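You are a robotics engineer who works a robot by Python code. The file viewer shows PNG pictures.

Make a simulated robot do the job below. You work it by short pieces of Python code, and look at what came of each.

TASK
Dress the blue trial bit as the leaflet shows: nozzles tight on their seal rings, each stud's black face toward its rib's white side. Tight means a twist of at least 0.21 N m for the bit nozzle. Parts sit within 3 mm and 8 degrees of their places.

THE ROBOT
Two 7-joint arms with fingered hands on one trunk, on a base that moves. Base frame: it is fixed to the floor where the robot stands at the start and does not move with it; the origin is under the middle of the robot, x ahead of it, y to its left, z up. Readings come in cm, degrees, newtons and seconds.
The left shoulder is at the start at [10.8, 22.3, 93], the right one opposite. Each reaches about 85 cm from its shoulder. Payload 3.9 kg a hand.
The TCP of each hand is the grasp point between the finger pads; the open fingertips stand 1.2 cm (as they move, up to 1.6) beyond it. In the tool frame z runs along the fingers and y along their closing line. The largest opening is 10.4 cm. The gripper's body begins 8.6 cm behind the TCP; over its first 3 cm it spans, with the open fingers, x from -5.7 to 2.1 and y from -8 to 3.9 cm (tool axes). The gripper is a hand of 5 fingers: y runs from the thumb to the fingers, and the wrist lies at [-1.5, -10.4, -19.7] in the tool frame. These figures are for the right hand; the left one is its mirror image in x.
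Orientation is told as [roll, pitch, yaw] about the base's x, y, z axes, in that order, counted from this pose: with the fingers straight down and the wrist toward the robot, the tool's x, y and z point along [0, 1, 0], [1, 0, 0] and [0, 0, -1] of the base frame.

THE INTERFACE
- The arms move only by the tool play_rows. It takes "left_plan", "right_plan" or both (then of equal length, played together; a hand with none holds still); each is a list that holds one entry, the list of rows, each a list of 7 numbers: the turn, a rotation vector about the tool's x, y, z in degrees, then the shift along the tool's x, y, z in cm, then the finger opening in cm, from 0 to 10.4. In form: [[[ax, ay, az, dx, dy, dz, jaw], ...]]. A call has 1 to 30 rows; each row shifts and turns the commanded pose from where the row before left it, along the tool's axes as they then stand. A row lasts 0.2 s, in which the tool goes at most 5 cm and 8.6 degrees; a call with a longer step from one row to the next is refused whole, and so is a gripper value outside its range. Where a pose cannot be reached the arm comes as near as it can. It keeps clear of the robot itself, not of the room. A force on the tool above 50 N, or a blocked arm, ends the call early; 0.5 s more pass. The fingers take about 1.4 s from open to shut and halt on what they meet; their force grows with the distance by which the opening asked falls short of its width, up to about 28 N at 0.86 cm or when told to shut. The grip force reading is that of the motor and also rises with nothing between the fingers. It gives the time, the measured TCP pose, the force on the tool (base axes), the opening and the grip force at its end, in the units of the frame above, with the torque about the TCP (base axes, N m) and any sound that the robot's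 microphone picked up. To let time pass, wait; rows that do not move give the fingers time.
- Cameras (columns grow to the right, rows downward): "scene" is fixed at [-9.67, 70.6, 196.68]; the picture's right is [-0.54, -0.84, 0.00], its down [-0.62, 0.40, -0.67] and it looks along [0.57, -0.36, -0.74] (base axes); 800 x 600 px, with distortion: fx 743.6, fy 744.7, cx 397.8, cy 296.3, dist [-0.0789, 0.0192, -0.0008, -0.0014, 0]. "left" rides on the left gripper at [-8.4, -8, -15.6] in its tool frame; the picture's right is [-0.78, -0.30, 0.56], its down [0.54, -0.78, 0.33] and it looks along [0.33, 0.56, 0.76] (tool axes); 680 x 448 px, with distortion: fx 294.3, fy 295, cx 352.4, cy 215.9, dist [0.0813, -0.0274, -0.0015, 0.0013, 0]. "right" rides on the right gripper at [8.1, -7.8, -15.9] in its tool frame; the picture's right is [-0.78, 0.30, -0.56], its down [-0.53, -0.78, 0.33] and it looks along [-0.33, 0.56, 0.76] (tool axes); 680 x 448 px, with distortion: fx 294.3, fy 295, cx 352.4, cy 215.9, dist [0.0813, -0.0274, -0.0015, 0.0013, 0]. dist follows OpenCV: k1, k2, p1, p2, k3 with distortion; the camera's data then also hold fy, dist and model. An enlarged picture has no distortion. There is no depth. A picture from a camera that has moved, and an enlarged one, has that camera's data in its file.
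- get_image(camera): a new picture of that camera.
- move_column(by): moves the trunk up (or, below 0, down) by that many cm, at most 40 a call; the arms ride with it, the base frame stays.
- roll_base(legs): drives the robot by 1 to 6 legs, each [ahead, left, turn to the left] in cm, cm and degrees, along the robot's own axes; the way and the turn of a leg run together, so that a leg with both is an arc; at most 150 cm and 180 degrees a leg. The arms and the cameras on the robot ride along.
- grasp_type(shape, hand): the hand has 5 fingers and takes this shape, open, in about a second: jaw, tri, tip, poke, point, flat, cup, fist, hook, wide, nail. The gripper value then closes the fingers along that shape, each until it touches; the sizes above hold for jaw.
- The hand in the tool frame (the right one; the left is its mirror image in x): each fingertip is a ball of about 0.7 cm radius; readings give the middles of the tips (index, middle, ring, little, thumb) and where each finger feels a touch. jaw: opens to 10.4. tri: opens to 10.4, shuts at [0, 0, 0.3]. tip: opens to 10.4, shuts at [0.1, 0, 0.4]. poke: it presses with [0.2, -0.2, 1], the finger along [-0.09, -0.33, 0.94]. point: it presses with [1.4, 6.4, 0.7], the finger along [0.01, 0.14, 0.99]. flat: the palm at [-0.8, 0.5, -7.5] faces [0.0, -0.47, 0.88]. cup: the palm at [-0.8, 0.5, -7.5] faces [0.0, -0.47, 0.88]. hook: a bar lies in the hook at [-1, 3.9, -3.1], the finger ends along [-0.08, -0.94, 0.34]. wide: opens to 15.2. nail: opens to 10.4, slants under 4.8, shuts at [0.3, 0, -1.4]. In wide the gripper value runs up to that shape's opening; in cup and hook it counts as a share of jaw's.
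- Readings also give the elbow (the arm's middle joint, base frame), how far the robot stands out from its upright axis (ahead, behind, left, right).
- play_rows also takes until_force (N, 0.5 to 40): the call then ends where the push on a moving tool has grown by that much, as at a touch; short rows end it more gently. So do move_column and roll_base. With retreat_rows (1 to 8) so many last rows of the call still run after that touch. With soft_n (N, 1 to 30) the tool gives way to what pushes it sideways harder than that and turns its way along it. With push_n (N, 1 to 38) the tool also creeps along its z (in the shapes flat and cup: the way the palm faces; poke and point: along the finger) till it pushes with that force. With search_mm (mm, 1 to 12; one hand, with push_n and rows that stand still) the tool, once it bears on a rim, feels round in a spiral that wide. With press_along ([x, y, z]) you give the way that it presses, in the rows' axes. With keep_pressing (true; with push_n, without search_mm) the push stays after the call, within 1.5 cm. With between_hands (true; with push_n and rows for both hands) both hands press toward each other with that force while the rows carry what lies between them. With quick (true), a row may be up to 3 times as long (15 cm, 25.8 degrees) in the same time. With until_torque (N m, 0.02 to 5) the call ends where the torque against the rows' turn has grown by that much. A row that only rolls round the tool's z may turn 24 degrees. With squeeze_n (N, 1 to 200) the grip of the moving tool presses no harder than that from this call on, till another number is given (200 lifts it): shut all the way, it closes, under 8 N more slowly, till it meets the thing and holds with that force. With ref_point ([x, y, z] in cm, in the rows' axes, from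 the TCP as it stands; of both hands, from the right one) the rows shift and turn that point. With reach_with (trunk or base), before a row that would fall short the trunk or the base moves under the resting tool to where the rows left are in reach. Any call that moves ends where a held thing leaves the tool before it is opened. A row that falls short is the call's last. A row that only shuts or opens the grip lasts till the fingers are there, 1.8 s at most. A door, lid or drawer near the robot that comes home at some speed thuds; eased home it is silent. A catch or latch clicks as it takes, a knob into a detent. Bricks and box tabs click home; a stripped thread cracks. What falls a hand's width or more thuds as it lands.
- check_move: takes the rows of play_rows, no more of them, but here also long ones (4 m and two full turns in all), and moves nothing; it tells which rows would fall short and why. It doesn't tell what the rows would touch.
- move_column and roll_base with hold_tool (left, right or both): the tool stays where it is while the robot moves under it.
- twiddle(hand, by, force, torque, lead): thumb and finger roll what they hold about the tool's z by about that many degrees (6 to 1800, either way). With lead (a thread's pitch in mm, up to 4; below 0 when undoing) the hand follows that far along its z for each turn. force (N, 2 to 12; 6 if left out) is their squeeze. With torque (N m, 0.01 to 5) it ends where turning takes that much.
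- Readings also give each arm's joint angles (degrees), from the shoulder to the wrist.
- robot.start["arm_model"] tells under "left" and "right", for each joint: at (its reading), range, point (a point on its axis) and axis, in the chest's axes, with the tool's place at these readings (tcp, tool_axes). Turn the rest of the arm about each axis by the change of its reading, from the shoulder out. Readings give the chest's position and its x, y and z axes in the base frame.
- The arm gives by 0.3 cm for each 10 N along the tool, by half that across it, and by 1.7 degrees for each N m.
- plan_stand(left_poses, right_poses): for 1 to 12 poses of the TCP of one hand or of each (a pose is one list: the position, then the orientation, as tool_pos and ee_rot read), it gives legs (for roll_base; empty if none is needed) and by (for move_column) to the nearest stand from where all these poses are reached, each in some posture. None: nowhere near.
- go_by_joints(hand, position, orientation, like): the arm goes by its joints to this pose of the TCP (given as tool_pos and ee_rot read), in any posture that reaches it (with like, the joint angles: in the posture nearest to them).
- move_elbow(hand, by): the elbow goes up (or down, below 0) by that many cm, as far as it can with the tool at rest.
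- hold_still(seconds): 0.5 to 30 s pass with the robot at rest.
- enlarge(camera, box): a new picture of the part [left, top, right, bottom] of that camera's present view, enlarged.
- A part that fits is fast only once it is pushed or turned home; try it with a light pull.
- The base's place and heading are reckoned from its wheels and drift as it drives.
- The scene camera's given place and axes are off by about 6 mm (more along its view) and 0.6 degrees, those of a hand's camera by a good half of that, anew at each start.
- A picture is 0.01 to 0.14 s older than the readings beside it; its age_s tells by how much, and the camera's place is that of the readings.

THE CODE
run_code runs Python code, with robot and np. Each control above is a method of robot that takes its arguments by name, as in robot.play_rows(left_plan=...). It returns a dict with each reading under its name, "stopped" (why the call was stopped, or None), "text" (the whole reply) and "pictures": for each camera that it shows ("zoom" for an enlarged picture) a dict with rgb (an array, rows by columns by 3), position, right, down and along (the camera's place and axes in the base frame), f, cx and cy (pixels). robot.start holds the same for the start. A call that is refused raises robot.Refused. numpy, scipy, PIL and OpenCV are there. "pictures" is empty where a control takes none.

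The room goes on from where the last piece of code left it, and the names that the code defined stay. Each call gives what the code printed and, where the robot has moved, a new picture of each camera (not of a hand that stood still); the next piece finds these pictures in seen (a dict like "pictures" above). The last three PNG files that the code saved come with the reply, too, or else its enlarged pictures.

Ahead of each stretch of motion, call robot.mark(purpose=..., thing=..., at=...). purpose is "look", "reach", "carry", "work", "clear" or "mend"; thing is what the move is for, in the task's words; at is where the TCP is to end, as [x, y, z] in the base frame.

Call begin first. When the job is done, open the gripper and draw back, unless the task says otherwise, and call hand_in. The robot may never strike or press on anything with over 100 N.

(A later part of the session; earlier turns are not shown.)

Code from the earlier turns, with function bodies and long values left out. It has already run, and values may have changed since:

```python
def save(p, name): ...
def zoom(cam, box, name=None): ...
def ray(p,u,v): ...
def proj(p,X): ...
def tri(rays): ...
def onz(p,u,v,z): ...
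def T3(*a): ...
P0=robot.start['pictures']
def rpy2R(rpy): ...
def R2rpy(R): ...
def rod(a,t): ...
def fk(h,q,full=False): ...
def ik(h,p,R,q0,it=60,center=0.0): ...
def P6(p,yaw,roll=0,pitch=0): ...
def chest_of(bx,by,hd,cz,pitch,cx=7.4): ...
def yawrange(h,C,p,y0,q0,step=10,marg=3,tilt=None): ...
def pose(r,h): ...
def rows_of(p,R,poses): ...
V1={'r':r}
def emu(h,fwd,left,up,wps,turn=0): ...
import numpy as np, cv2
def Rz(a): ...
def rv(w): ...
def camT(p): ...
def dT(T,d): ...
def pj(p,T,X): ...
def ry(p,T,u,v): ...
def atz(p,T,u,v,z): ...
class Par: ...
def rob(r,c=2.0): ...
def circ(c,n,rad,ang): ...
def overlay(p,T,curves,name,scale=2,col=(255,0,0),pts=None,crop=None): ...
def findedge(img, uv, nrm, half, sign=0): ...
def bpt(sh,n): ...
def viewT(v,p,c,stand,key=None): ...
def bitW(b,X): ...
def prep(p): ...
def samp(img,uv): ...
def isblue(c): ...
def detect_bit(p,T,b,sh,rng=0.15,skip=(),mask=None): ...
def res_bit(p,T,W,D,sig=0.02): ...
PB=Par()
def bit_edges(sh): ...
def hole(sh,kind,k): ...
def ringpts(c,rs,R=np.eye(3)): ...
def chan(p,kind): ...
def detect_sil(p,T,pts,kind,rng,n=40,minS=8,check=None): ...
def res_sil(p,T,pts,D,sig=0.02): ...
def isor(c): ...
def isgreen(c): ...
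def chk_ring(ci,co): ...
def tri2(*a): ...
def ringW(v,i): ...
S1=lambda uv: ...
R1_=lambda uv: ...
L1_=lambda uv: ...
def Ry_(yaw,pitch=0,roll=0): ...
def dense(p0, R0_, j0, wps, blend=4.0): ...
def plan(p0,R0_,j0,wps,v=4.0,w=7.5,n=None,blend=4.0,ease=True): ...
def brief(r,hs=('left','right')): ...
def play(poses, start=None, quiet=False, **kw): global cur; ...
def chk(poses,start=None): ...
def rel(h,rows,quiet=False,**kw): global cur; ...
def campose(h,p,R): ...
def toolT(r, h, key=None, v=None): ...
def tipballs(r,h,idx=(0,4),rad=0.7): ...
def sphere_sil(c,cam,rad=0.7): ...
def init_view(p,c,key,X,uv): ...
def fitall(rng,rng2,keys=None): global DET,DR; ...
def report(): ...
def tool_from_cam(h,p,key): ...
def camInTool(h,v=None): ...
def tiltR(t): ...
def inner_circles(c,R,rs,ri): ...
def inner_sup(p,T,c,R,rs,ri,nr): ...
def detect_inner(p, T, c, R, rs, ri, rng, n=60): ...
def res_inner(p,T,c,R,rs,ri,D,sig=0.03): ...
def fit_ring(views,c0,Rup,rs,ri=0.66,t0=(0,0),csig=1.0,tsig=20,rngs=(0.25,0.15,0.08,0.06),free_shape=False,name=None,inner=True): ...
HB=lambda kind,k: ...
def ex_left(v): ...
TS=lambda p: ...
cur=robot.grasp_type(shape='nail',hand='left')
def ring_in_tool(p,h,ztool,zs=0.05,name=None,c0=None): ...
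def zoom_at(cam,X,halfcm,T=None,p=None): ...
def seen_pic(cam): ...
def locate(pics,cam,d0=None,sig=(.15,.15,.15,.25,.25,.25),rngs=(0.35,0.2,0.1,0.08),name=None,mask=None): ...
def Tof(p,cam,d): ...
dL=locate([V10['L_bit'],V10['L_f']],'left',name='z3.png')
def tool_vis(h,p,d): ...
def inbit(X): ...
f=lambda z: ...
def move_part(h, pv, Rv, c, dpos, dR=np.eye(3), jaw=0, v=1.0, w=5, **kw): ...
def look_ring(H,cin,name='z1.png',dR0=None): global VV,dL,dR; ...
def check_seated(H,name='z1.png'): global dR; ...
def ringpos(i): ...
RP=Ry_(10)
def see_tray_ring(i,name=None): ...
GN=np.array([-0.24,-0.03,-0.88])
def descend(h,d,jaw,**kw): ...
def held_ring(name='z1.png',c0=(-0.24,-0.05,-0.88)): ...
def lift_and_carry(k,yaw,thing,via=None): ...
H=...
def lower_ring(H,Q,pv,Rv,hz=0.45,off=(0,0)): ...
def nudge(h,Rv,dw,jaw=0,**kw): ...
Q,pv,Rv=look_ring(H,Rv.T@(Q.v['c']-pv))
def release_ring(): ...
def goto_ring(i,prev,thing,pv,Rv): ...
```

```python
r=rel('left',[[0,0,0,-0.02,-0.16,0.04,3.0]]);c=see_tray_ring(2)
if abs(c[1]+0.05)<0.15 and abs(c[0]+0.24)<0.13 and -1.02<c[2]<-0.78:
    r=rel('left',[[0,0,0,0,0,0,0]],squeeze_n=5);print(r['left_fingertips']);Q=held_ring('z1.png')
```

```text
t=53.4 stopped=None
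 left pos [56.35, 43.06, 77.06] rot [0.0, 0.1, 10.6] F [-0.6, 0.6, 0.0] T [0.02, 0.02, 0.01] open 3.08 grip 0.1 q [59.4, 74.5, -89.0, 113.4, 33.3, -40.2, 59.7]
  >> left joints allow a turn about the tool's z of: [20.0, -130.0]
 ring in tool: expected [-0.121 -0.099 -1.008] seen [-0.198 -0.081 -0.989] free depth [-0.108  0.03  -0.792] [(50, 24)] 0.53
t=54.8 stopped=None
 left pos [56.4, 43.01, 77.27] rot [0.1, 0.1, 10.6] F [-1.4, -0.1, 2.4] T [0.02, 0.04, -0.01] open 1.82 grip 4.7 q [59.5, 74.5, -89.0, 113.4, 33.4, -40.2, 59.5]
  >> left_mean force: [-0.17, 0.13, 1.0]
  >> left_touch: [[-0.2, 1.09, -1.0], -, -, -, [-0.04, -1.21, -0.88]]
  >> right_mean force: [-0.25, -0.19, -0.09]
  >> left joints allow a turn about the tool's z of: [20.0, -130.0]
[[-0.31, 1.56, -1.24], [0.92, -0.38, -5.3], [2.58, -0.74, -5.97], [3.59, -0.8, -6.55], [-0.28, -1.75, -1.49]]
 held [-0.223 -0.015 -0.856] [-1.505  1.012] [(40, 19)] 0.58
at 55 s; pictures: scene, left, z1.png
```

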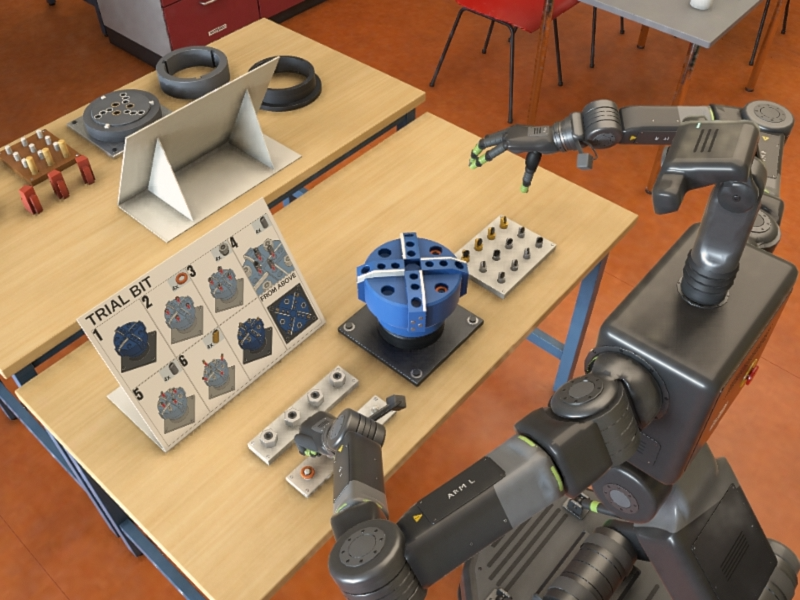

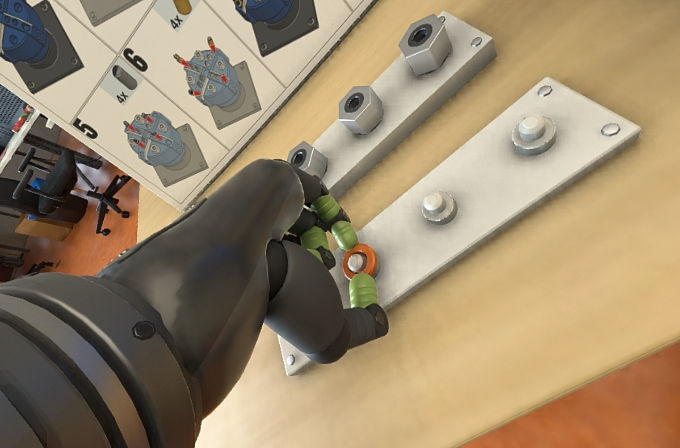

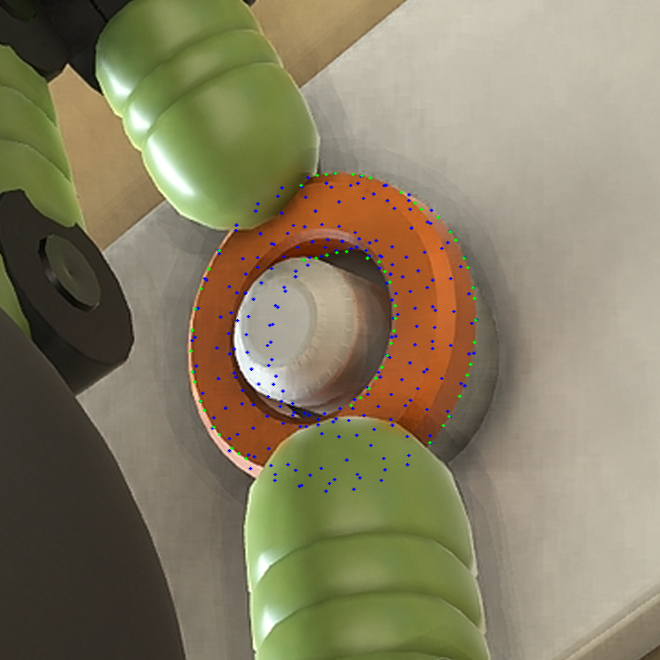

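```python
print('leaflet top right',tri([ry(V1['L_bit'],viewT(PB.v,V1['L_bit'],'left',1,'vL2'),*uv) for uv in [(0,0)]]+[ray(P0['scene'],262,197)])[0] if False else tri([ray(P0['scene'],262,197),ray(P0['left'],291,38)]))
def slow_end(pl,R,jaw,steps=(0.35,0.2)):
    p=pl[-1][0];a=-R[:,2]*0+np.array([0,0,1.])
    return pl+[(p-a*sum(steps[:i+1]),R,jaw) for i in range(len(steps))]
def lift_and_carry(k,yaw,thing,roll=0):
    H=HB('n',k);robot.mark(purpose='carry',thing=thing,at=[float(x) for x in H+[0,0,-0.3]])
    r=rel('left',[[0,0,0,0,0,-d,0] for d in (0.4,0.8,0.8)])
    if r['stopped'] or r['left_opening']<1.5: print('LOST');return None
    Q=held_ring(None);cin=Q.v['c']
    if np.abs(Q.v['t']).max()>18 or Q.n[0][0]<20: print('odd hold');return None
    p0,R0c=pose(cur,'left');RN=Ry_(yaw)@rv([0,roll,0]);tg=H+[0,0,2.15]-RN@cin
    mid=np.array([p0[0]+4,p0[1]-6,99]);Rm=Ry_(10+0.45*(yaw-10))
    pl=slow_end(plan(p0,R0c,0,[(mid,Rm,0,9),(tg+[0,0,3.5],RN,0,3),(tg,RN,0)],v=3.8),RN,0)
    c_=chk({'left':pl});print(len(pl),c_)
    if not c_.startswith('every'): return None
    r=play({'left':pl});return H,cin
out=lift_and_carry(0,-75,'third seal ring',roll=-9)
if out: H,cin=out;Q,pv,Rv=look_ring(H,cin);save(VV['R_bit'],'z2.png')
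```

```text
leaflet top right (array([101.083,  32.092, 100.855]), [np.float64(0.001931799405471683), np.float64(0.0019317994054645076)])
t=55.9 stopped=None
 left pos [56.56, 42.88, 79.01] rot [0.1, 0.1, 10.5] F [-0.5, -0.2, -0.3] T [0.01, -0.03, 0.01] open 1.76 grip 4.5 q [61.3, 75.8, -88.0, 115.4, 36.7, -42.2, 57.3]
  >> left_touch: [[-0.01, 1.07, -0.82], -, -, -, [-0.08, -1.21, -0.79]]
  >> left joints allow a turn about the tool's z of: [20.0, -130.0]
 held [-0.319 -0.111 -0.854] [-0.498 -6.182] [(38, 31)] 0.68
18 every row is in reach
t=60.7 stopped=None
 left pos [81.42, 16.02, 94.23] rot [-8.8, 0.3, -75.2] F [0.1, 0.7, 0.4] T [-0.01, -0.01, 0.0] open 1.8 grip 5.1 q [87.6, 2.1, -74.8, 27.5, 111.2, -84.7, -65.3]
  >> left_touch: [[-0.01, 1.13, -0.76], -, -, -, [0.02, -1.2, -0.73]]
  >> left joints allow a turn about the tool's z of: [0.0, -160.0]
 locate right [-0.063 -0.059  0.044  0.034  0.107  0.02 ] [366, 114] 0.39
 locate left [ 0.187 -0.097  0.046 -0.124  0.061  0.054] [48, 216, 178, 52, 39] 0.29
 fit [(38, 28), (22, 21)] 0.57 ring-hole [-0.242  0.079  1.508] tilt [ 1.026 -1.937] tool [81.35  16.109 94.267] [ -8.731   0.294 -75.258] ring in tool [-0.238 -0.067 -0.782] [-0.188  0.004 -0.982]
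at 61 s; pictures: scene, left, z1.png, z2.png
```

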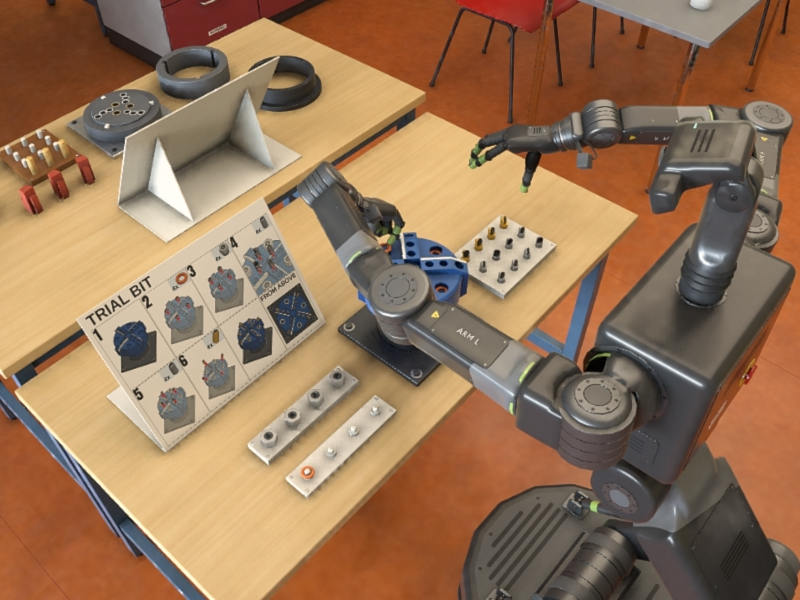

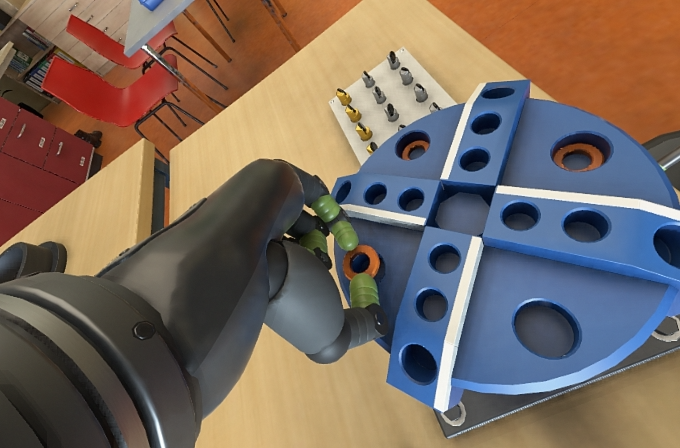

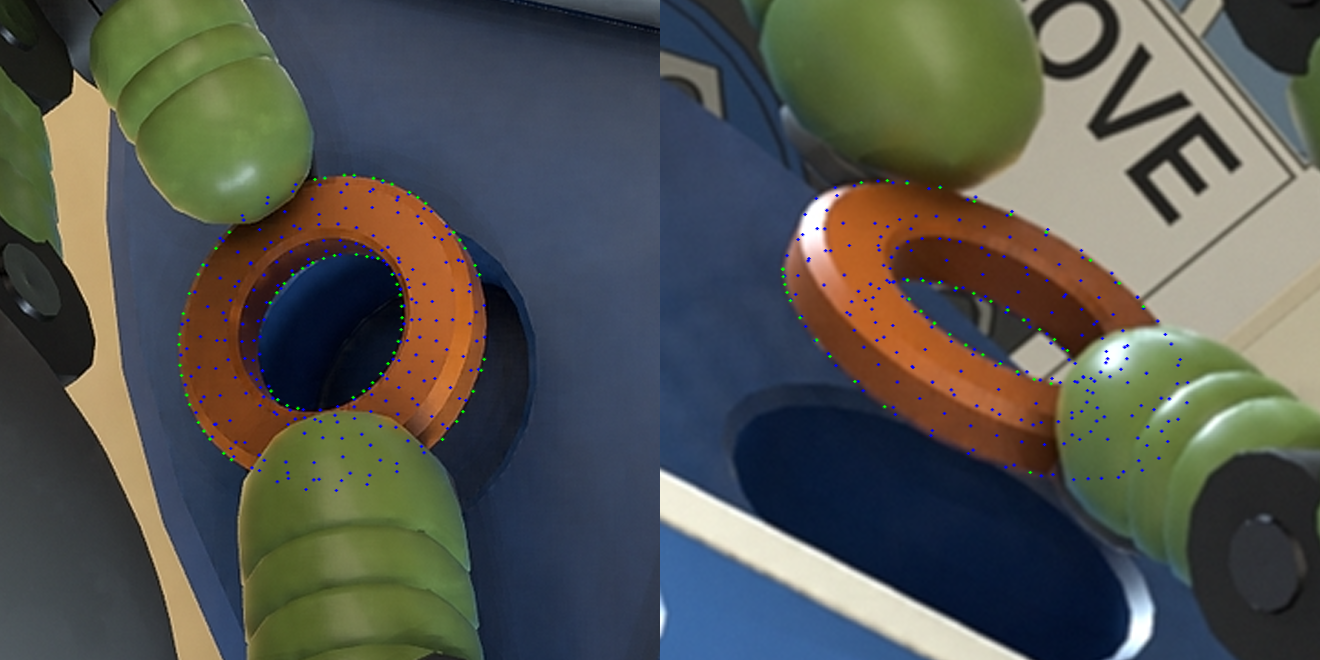

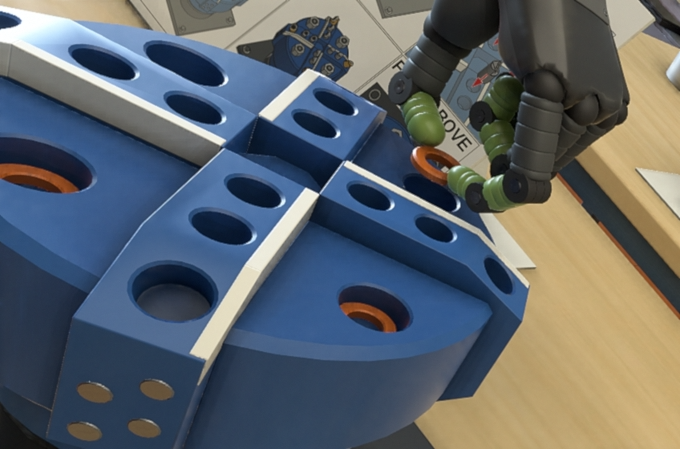

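```python
CAL=[(VV,dL.copy())]
Q,pv,Rv=lower_ring(H,Q,pv,Rv,hz=0.6,off=(-0.03,0.01));save(VV['R_bit'],'z2.png')
```

```text
t=61.6 stopped=None
 left pos [81.65, 15.86, 93.31] rot [-8.8, 0.2, -75.3] F [0.4, -0.2, -0.1] T [-0.03, -0.04, 0.0] open 1.8 grip 5.1 q [87.0, 0.8, -74.6, 25.1, 110.9, -84.5, -66.9]
  >> left_touch: [[0.07, 1.12, -0.77], -, -, -, [0.03, -1.15, -0.71]]
  >> left joints allow a turn about the tool's z of: [0.0, -160.0]
 locate right [-0.06  -0.056  0.046  0.036  0.11   0.02 ] [356, 105] 0.36
 locate left [ 0.055 -0.149  0.091 -0.135  0.042  0.069] [49, 209, 160, 53, 33] 0.32
 fit [(35, 18), (11, 20)] 0.55 ring-hole [-0.045 -0.154  0.642] tilt [ 0.052 -1.428] tool [81.543 15.876 93.393] [ -8.742   0.268 -75.325] ring in tool [-0.236 -0.065 -0.793] [-0.176 -0.01  -0.984]
at 62 s; pictures: scene, left, z1.png, z2.png
```

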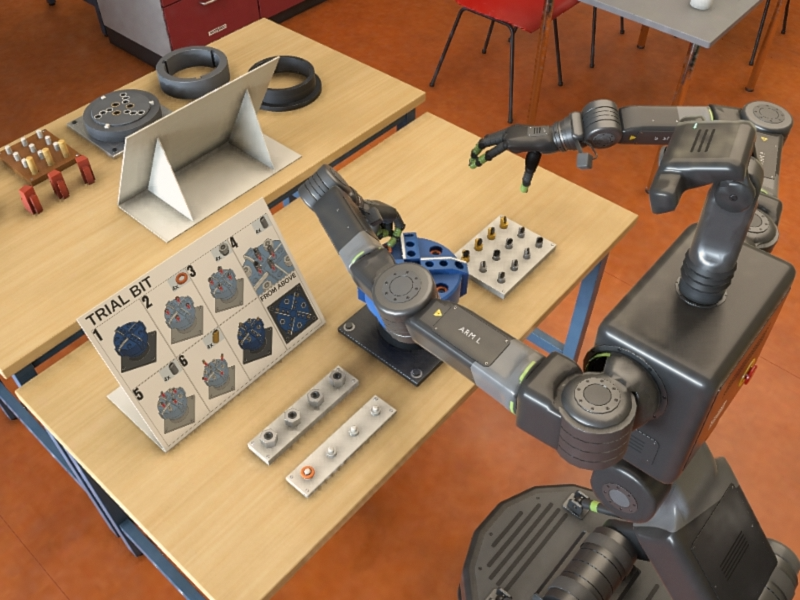

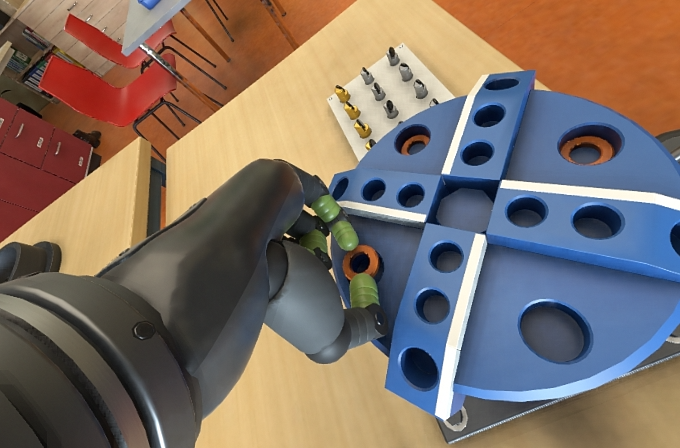

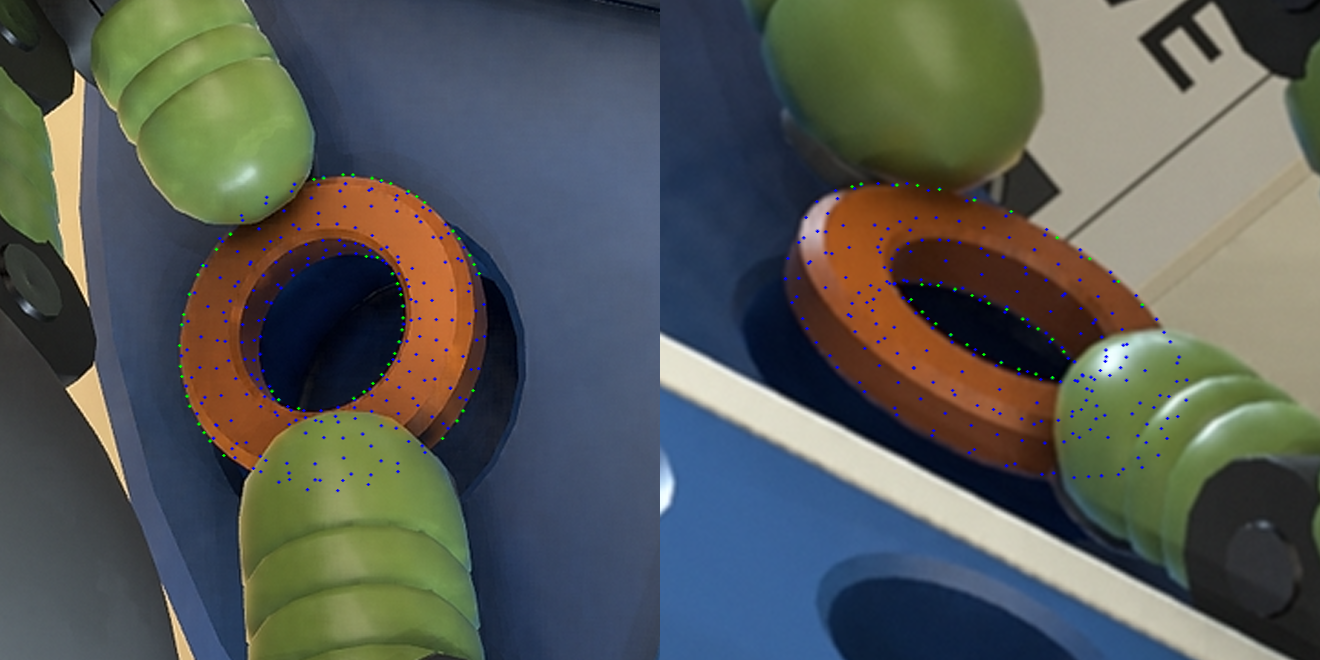

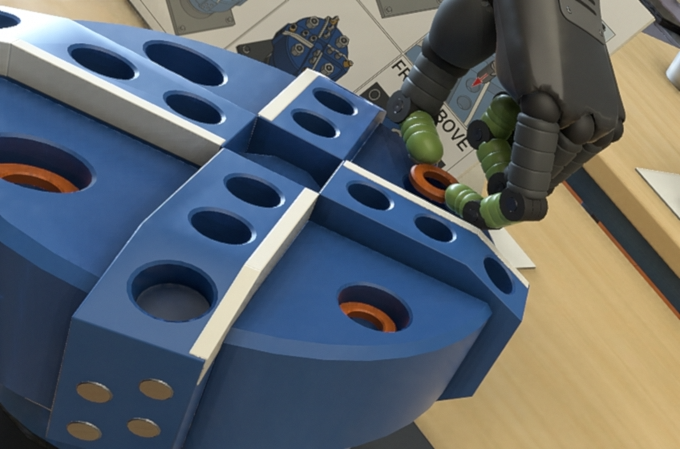

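```python
nudge('left',Rv,[0.03,0.10,-0.03]);Q,pv,Rv=look_ring(H,Rv.T@(Q.v['c']-pv))
if np.linalg.norm((Q.v['c']-H)[:2])<0.09:
    release_ring();check_seated(H,'z2.png')
```

```text
t=62.1 stopped=None
 left pos [81.6, 15.93, 93.17] rot [-8.8, 0.3, -75.2] F [0.4, -0.5, -0.2] T [-0.01, 0.01, -0.02] open 1.8 grip 4.6 q [87.0, 0.6, -74.6, 24.2, 110.8, -84.6, -67.4]
  >> left_touch: [[0.19, 1.08, -0.73], -, -, -, [0.02, -1.18, -0.71]]
  >> left joints allow a turn about the tool's z of: [0.0, -160.0]
 locate right [-0.059 -0.056  0.051  0.036  0.106  0.015] [357, 103] 0.38
 locate left [ 0.006 -0.17   0.131 -0.164  0.07   0.135] [44, 217, 157, 47, 31] 0.33
 fit [(35, 17), (13, 20)] 0.62 ring-hole [0.015 0.026 0.479] tilt [-0.029 -1.329] tool [81.596 16.06  93.231] [ -8.774   0.303 -75.206] ring in tool [-0.231 -0.06  -0.791] [-0.175 -0.012 -0.985]
t=63.7 stopped=None
 left pos [81.6, 15.89, 93.2] rot [-8.8, 0.3, -75.2] F [0.0, 0.0, 0.4] T [-0.02, -0.01, -0.02] open 2.6 grip 0.1 q [87.0, 0.5, -74.6, 24.2, 110.8, -84.6, -67.4]
  >> left_mean force: [-0.08, 0.15, -0.13]
  >> right_mean force: [0.03, -0.13, 0.04]
  >> left joints allow a turn about the tool's z of: [0.0, -160.0]
 locate right [-0.062 -0.052  0.053  0.048  0.107  0.02 ] [365, 111] 0.38
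 locate left [-0.001 -0.159  0.134 -0.16   0.077  0.125] [42, 215, 160, 50, 36] 0.31
at 64 s; pictures: scene, left, z1.png, z2.png
```

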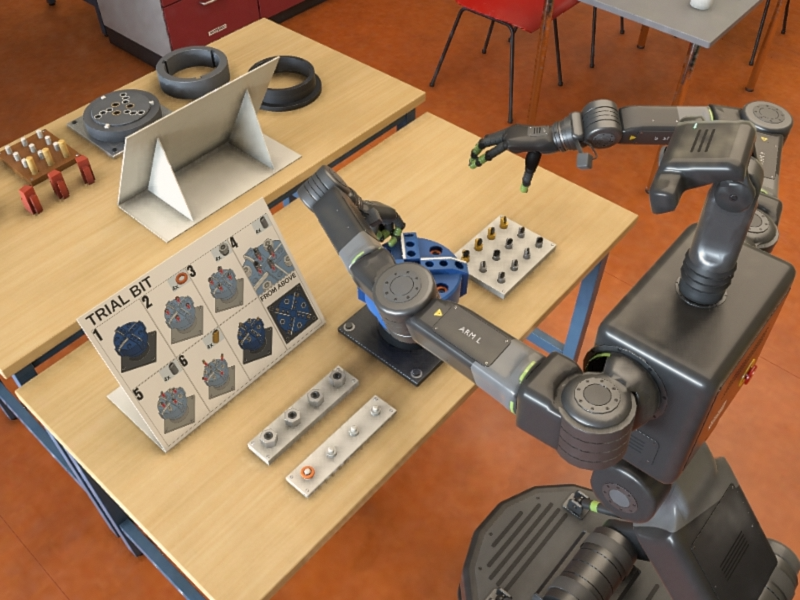

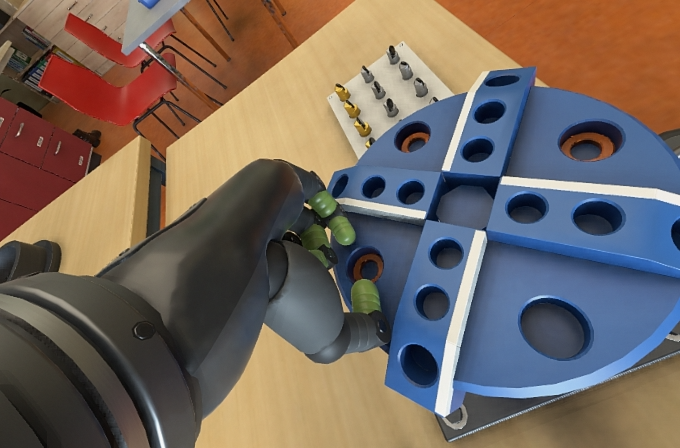

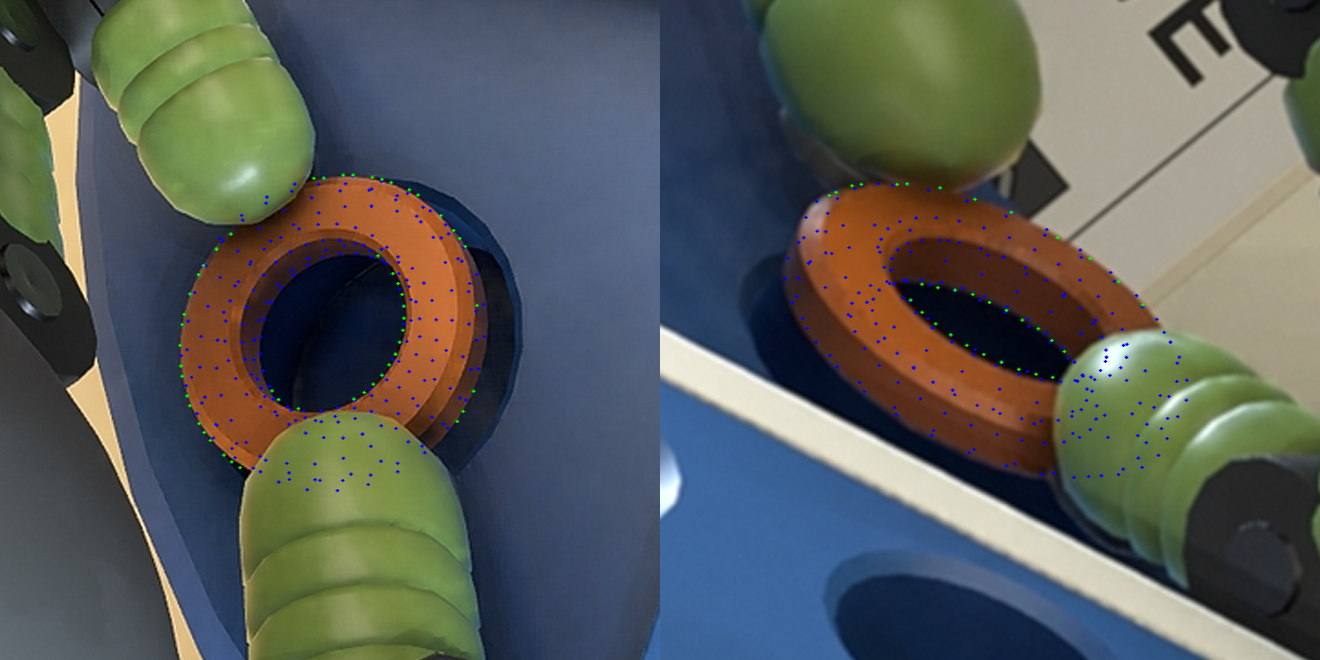

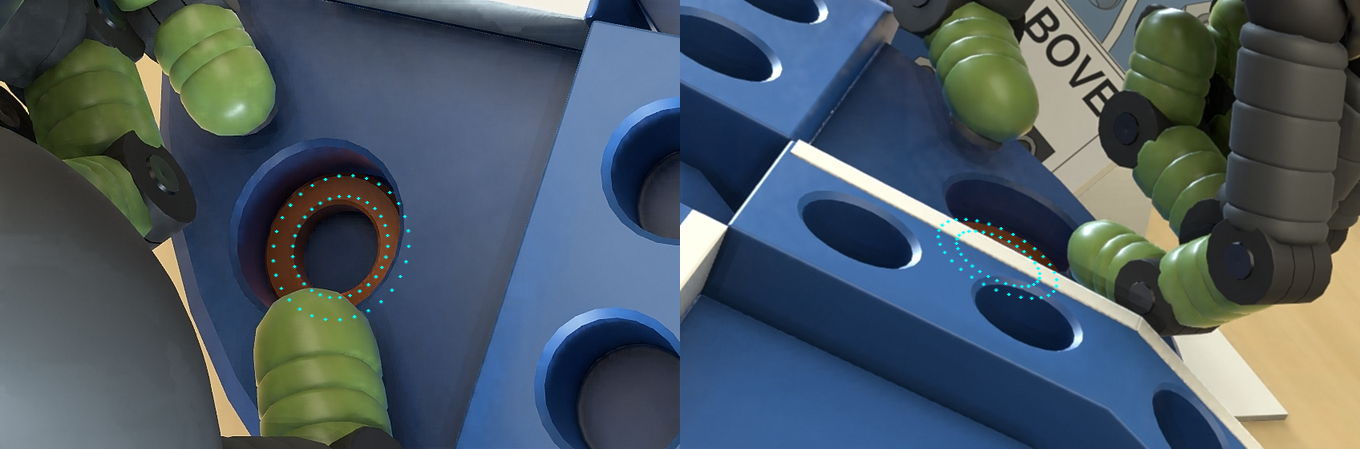

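```python
def goto_ring(i,prev,thing,pv,Rv,back=(0,0,0)):
    rg=ringpos(i);robot.mark(purpose='clear',thing=prev,at=[float(x) for x in pv+[0,0,5]]);tg=rg-RP@GN
    y0=R2rpy(Rv)[2];mid=np.array([tg[0]+5,tg[1]-7,98.5])
    pl=slow_end(plan(pv,Rv,2.65,[(pv+[0,0,5.2]+back,Rv,2.65,3),(mid,Ry_(10+0.35*(y0-10)),3.5,8),(tg+[0,0,6.5],RP,3.5),(tg+[0,0,2.15],RP,3.5)],v=4.2),RP,3.5)
    c_=chk({'left':pl},start={'left':(pv,Rv)});print(len(pl),c_)
    if not c_.startswith('every'): return None
    robot.mark(purpose='reach',thing=thing,at=[float(x) for x in tg])
    play({'left':pl},start={'left':(pv,Rv)});c=see_tray_ring(i)
    global NV
    NV={'r':cur,'L':zoom('left',[290,0,520,180]),'Lr':zoom('left',[315,215,425,315]),'L2':zoom('left',[400,90,640,260])}
    d=c-GN;d[:2]*=0.6;descend('left',d,3.5);return see_tray_ring(i,'z2.png')
c=goto_ring(3,'third seal ring','fourth seal ring',pv,Rv,back=np.array([-0.5,0,0]))
```

```text
19 every row is in reach
t=68.6 stopped=None
 left pos [54.58, 48.74, 78.68] rot [-0.2, -0.2, 9.9] F [-0.2, 0.4, -0.5] T [-0.01, 0.02, 0.02] open 3.41 grip 0.0 q [61.9, 81.6, -89.3, 109.3, 46.6, -32.2, 44.7]
  >> left joints allow a turn about the tool's z of: [0.0, -140.0]
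 ring in tool: expected [-0.164 -0.079  0.667] seen [-0.279 -0.071  0.678] free depth [-0.235 -0.015  0.79 ] [(54, 20)] 0.58
t=69.7 stopped=None
 left pos [54.63, 48.77, 77.27] rot [-0.2, -0.2, 9.9] F [0.1, 0.0, 0.5] T [0.0, -0.02, 0.0] open 3.41 grip 0.0 q [67.5, 80.6, -97.4, 108.4, 43.3, -30.1, 48.6]
  >> left joints allow a turn about the tool's z of: [0.0, -150.0]
 ring in tool: expected [-0.215 -0.063 -0.763] seen [-0.149 -0.054 -0.755] free depth [-0.118 -0.015 -0.682] [(56, 21)] 0.58
at 70 s; pictures: scene, left, z2.png
```

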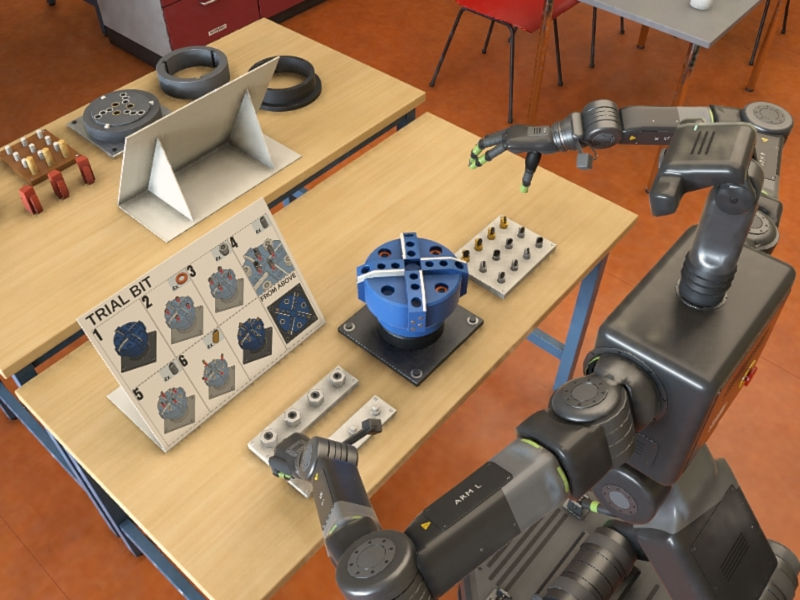

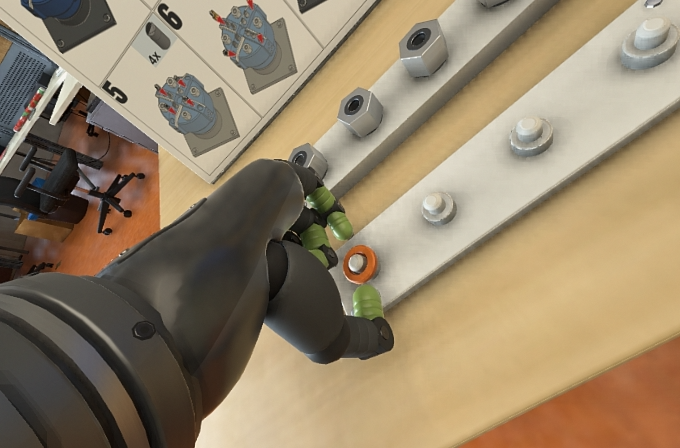

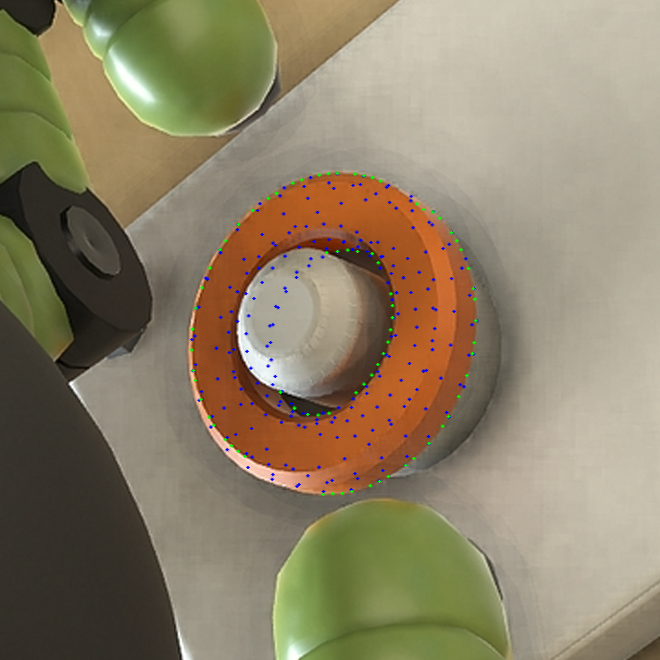

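```python
r=rel('left',[[0,0,0,0.03,0,0.16,3.0]]);c=see_tray_ring(3)
NV2={'r':cur,'L':zoom('left',[290,0,520,180])}
if abs(c[1]+0.05)<0.15 and abs(c[0]+0.24)<0.14 and -1.05<c[2]<-0.8:
    r=rel('left',[[0,0,0,0,0,0,0]],squeeze_n=5);print(r['left_fingertips']);Q=held_ring('z1.png')
```

```text
t=70.4 stopped=None
 left pos [54.74, 48.73, 77.12] rot [-0.2, -0.2, 9.9] F [0.3, 0.7, 0.6] T [0.0, 0.02, 0.02] open 3.15 grip 0.0 q [67.3, 80.5, -97.4, 108.2, 43.0, -30.0, 48.8]
  >> left joints allow a turn about the tool's z of: [0.0, -150.0]
 ring in tool: expected [-0.151 -0.164 -0.951] seen [-0.174 -0.056 -0.933] free depth [-0.083  0.062 -0.726] [(49, 20)] 0.49
t=71.8 stopped=None
 left pos [54.62, 48.79, 77.25] rot [-0.2, -0.3, 9.9] F [-0.7, 0.3, 3.1] T [0.0, -0.02, 0.01] open 1.82 grip 5.0 q [67.4, 80.6, -97.3, 108.2, 43.2, -30.0, 48.7]
  >> left_mean force: [0.09, -0.02, 0.73]
  >> left_touch: [[-0.26, 1.09, -0.87], -, -, -, [0.0, -1.23, -0.77]]
  >> right_mean force: [-0.12, -0.21, 0.05]
  >> left joints allow a turn about the tool's z of: [0.0, -150.0]
[[-0.38, 1.62, -1.42], [0.89, -0.39, -5.31], [2.48, -0.72, -6.1], [3.56, -0.67, -6.72], [-0.17, -1.79, -1.54]]
 held [-0.21  -0.081 -0.862] [0.305 1.178] [(42, 13)] 0.58
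at 72 s; pictures: scene, left, z1.png
```

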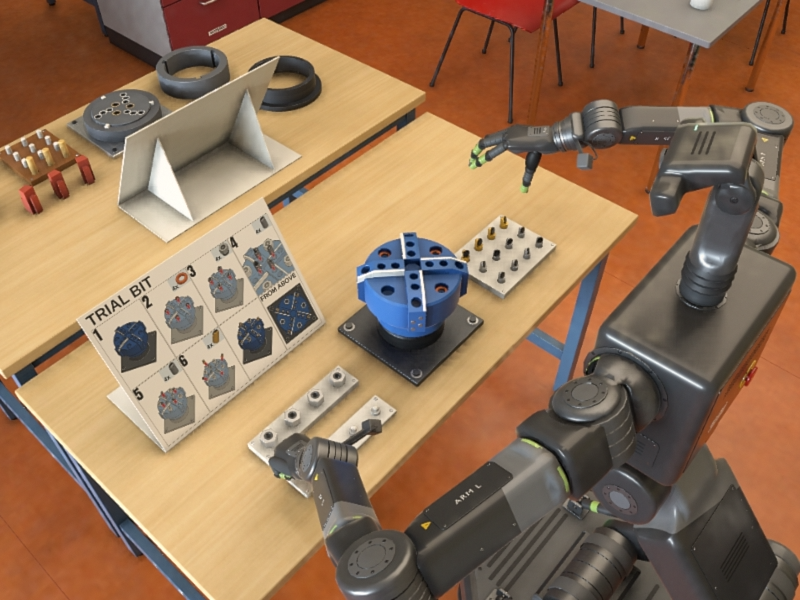

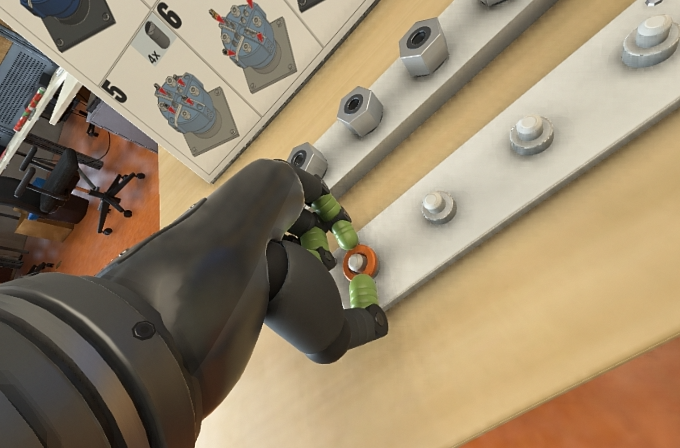

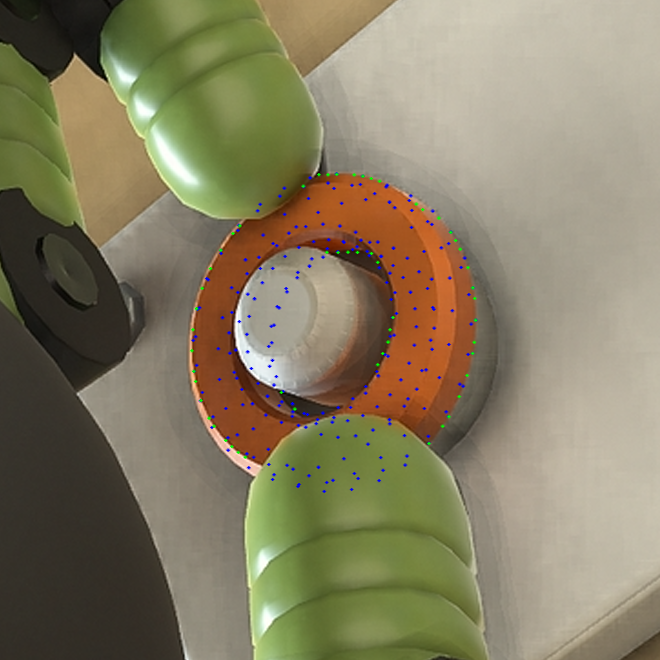

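```python
out=lift_and_carry(1,15,'fourth seal ring',roll=-9)
if out: H,cin=out;Q,pv,Rv=look_ring(H,cin);save(VV['R_bit'],'z2.png');CAL.append((VV,dL.copy()))
```

```text
t=72.8 stopped=None
 left pos [54.54, 48.78, 79.0] rot [-0.2, -0.2, 10.0] F [-0.4, -0.9, -0.4] T [-0.03, 0.0, 0.04] open 1.75 grip 5.2 q [69.1, 82.3, -96.3, 110.3, 46.9, -32.1, 45.5]
  >> left_touch: [[0.14, 1.08, -0.76], -, -, -, [0.02, -1.21, -0.7]]
  >> left joints allow a turn about the tool's z of: [0.0, -140.0]
 held [-0.253 -0.114 -0.853] [ 0.992 -5.557] [(40, 33)] 0.68
17 every row is in reach
t=77.3 stopped=None
 left pos [72.86, 20.96, 94.15] rot [-8.7, 0.1, 14.8] F [0.4, -0.2, 0.2] T [0.02, -0.03, 0.0] open 1.73 grip 4.9 q [85.6, 36.7, -84.5, 107.6, 52.0, -73.1, 76.1]
  >> left_touch: [[0.16, 1.1, -0.8], -, -, -, [-0.04, -1.21, -0.71]]
  >> left joints allow a turn about the tool's z of: [200.0, -130.0]
 locate right [ 0.002 -0.179  0.044  0.062  0.035 -0.03 ] [364, 106] 0.38
 locate left [-0.024  0.091  0.002 -0.052  0.132  0.008] [47, 204, 173, 45, 42] 0.26
 fit [(35, 30), (29, 13)] 0.6 ring-hole [0.359 0.048 1.414] tilt [0.951 1.655] tool [72.861 21.017 94.17 ] [-8.718  0.152 14.736] ring in tool [-0.239 -0.063 -0.787] [-0.175  0.021 -0.984]
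at 77 s; pictures: scene, left, z1.png, z2.png
```

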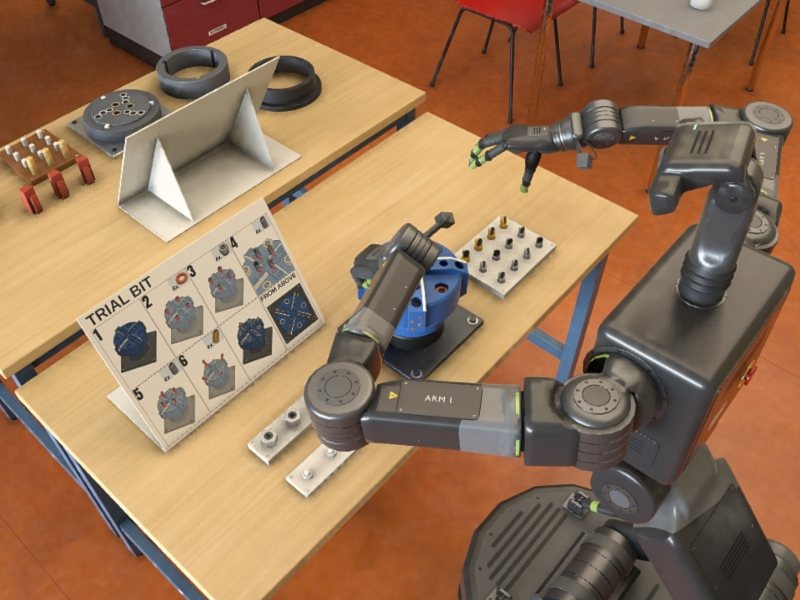

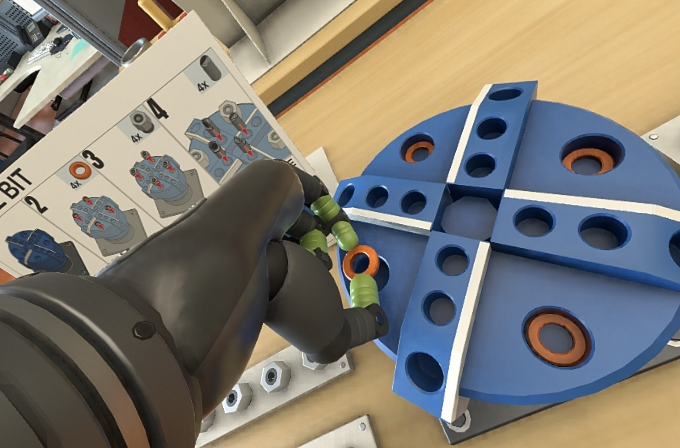

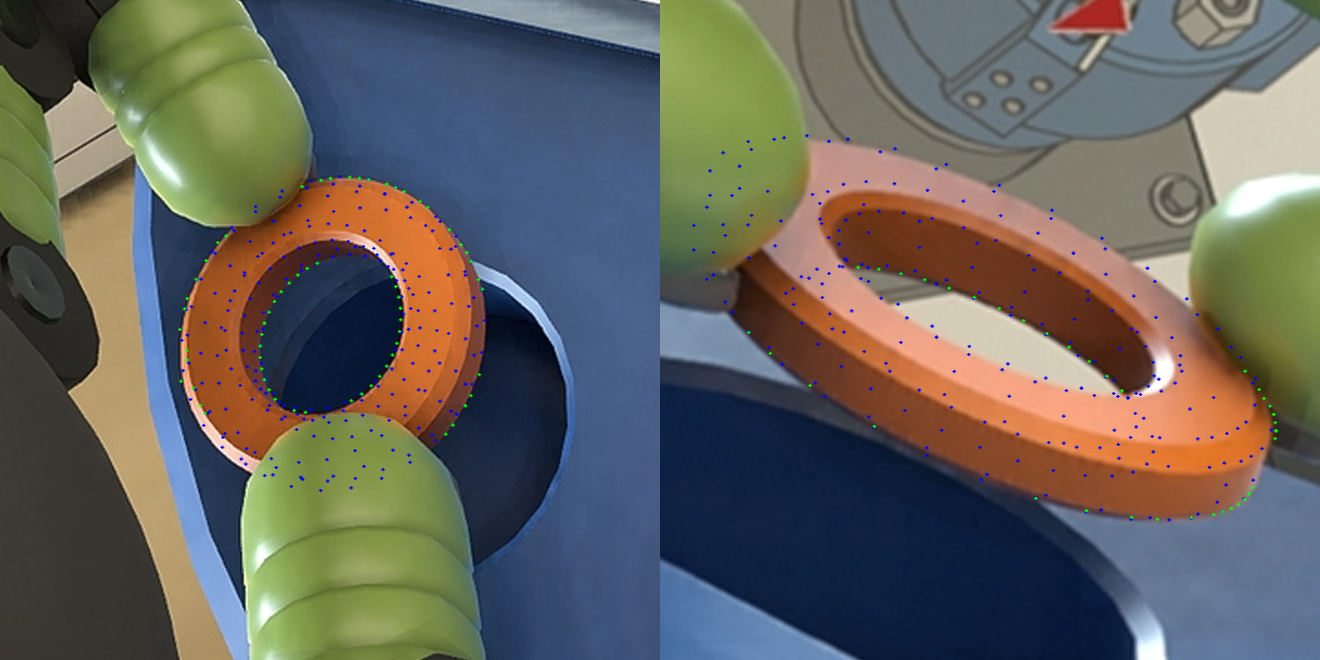

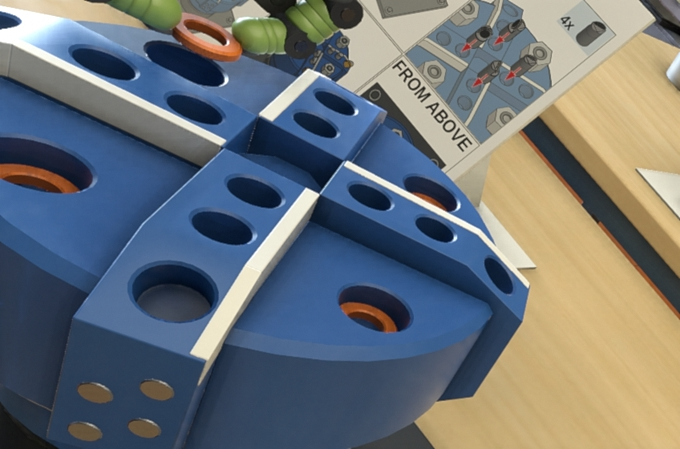

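```python
Q,pv,Rv=lower_ring(H,Q,pv,Rv,hz=0.52,off=(0.07,0.04))
e=(Q.v['c']-H)[:2]
if np.linalg.norm(e)>=0.09:
    n=np.linalg.norm(e);g=max(0.55,(n-0.06)/n);nudge('left',Rv,[-e[0]*g,-e[1]*g,0]);Q,pv,Rv=look_ring(H,Rv.T@(Q.v['c']-pv))
if np.linalg.norm((Q.v['c']-H)[:2])<0.09:
    release_ring();check_seated(H,'z2.png')
```

```text
t=78.3 stopped=None
 left pos [72.36, 20.92, 93.28] rot [-8.7, 0.1, 14.8] F [-0.1, -0.2, -0.1] T [0.02, 0.02, 0.0] open 1.73 grip 5.2 q [84.6, 37.0, -84.9, 108.5, 50.7, -72.9, 77.0]
  >> left_touch: [[0.04, 1.14, -0.78], -, -, -, [0.05, -1.17, -0.68]]
  >> left joints allow a turn about the tool's z of: [210.0, -120.0]
 locate right [ 0.011 -0.182  0.05   0.053  0.032 -0.037] [362, 100] 0.36
 locate left [-0.127  0.002 -0.025 -0.034  0.071  0.076] [45, 216, 143, 33, 40] 0.29
 fit [(30, 28), (8, 12)] 0.7 ring-hole [-0.083 -0.021  0.534] tilt [1.683 2.23 ] tool [72.404 20.941 93.325] [-8.67   0.163 14.751] ring in tool [-0.23  -0.047 -0.753] [-0.188  0.027 -0.982]
t=79.7 stopped=None
 left pos [72.36, 20.9, 93.3] rot [-8.7, 0.1, 14.8] F [0.3, 0.3, 0.0] T [0.02, 0.0, 0.01] open 2.52 grip 0.1 q [84.6, 37.0, -84.9, 108.5, 50.7, -72.9, 77.0]
  >> left_mean force: [0.0, -0.09, -0.03]
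  >> right_mean force: [0.29, 0.03, -0.09]
  >> left joints allow a turn about the tool's z of: [210.0, -120.0]
 locate right [ 0.003 -0.166  0.055  0.06   0.026 -0.026] [368, 108] 0.36
 locate left [-0.126  0.002 -0.024 -0.038  0.075  0.074] [44, 215, 139, 33, 46] 0.31
at 80 s; pictures: scene, left, z1.png, z2.png
```

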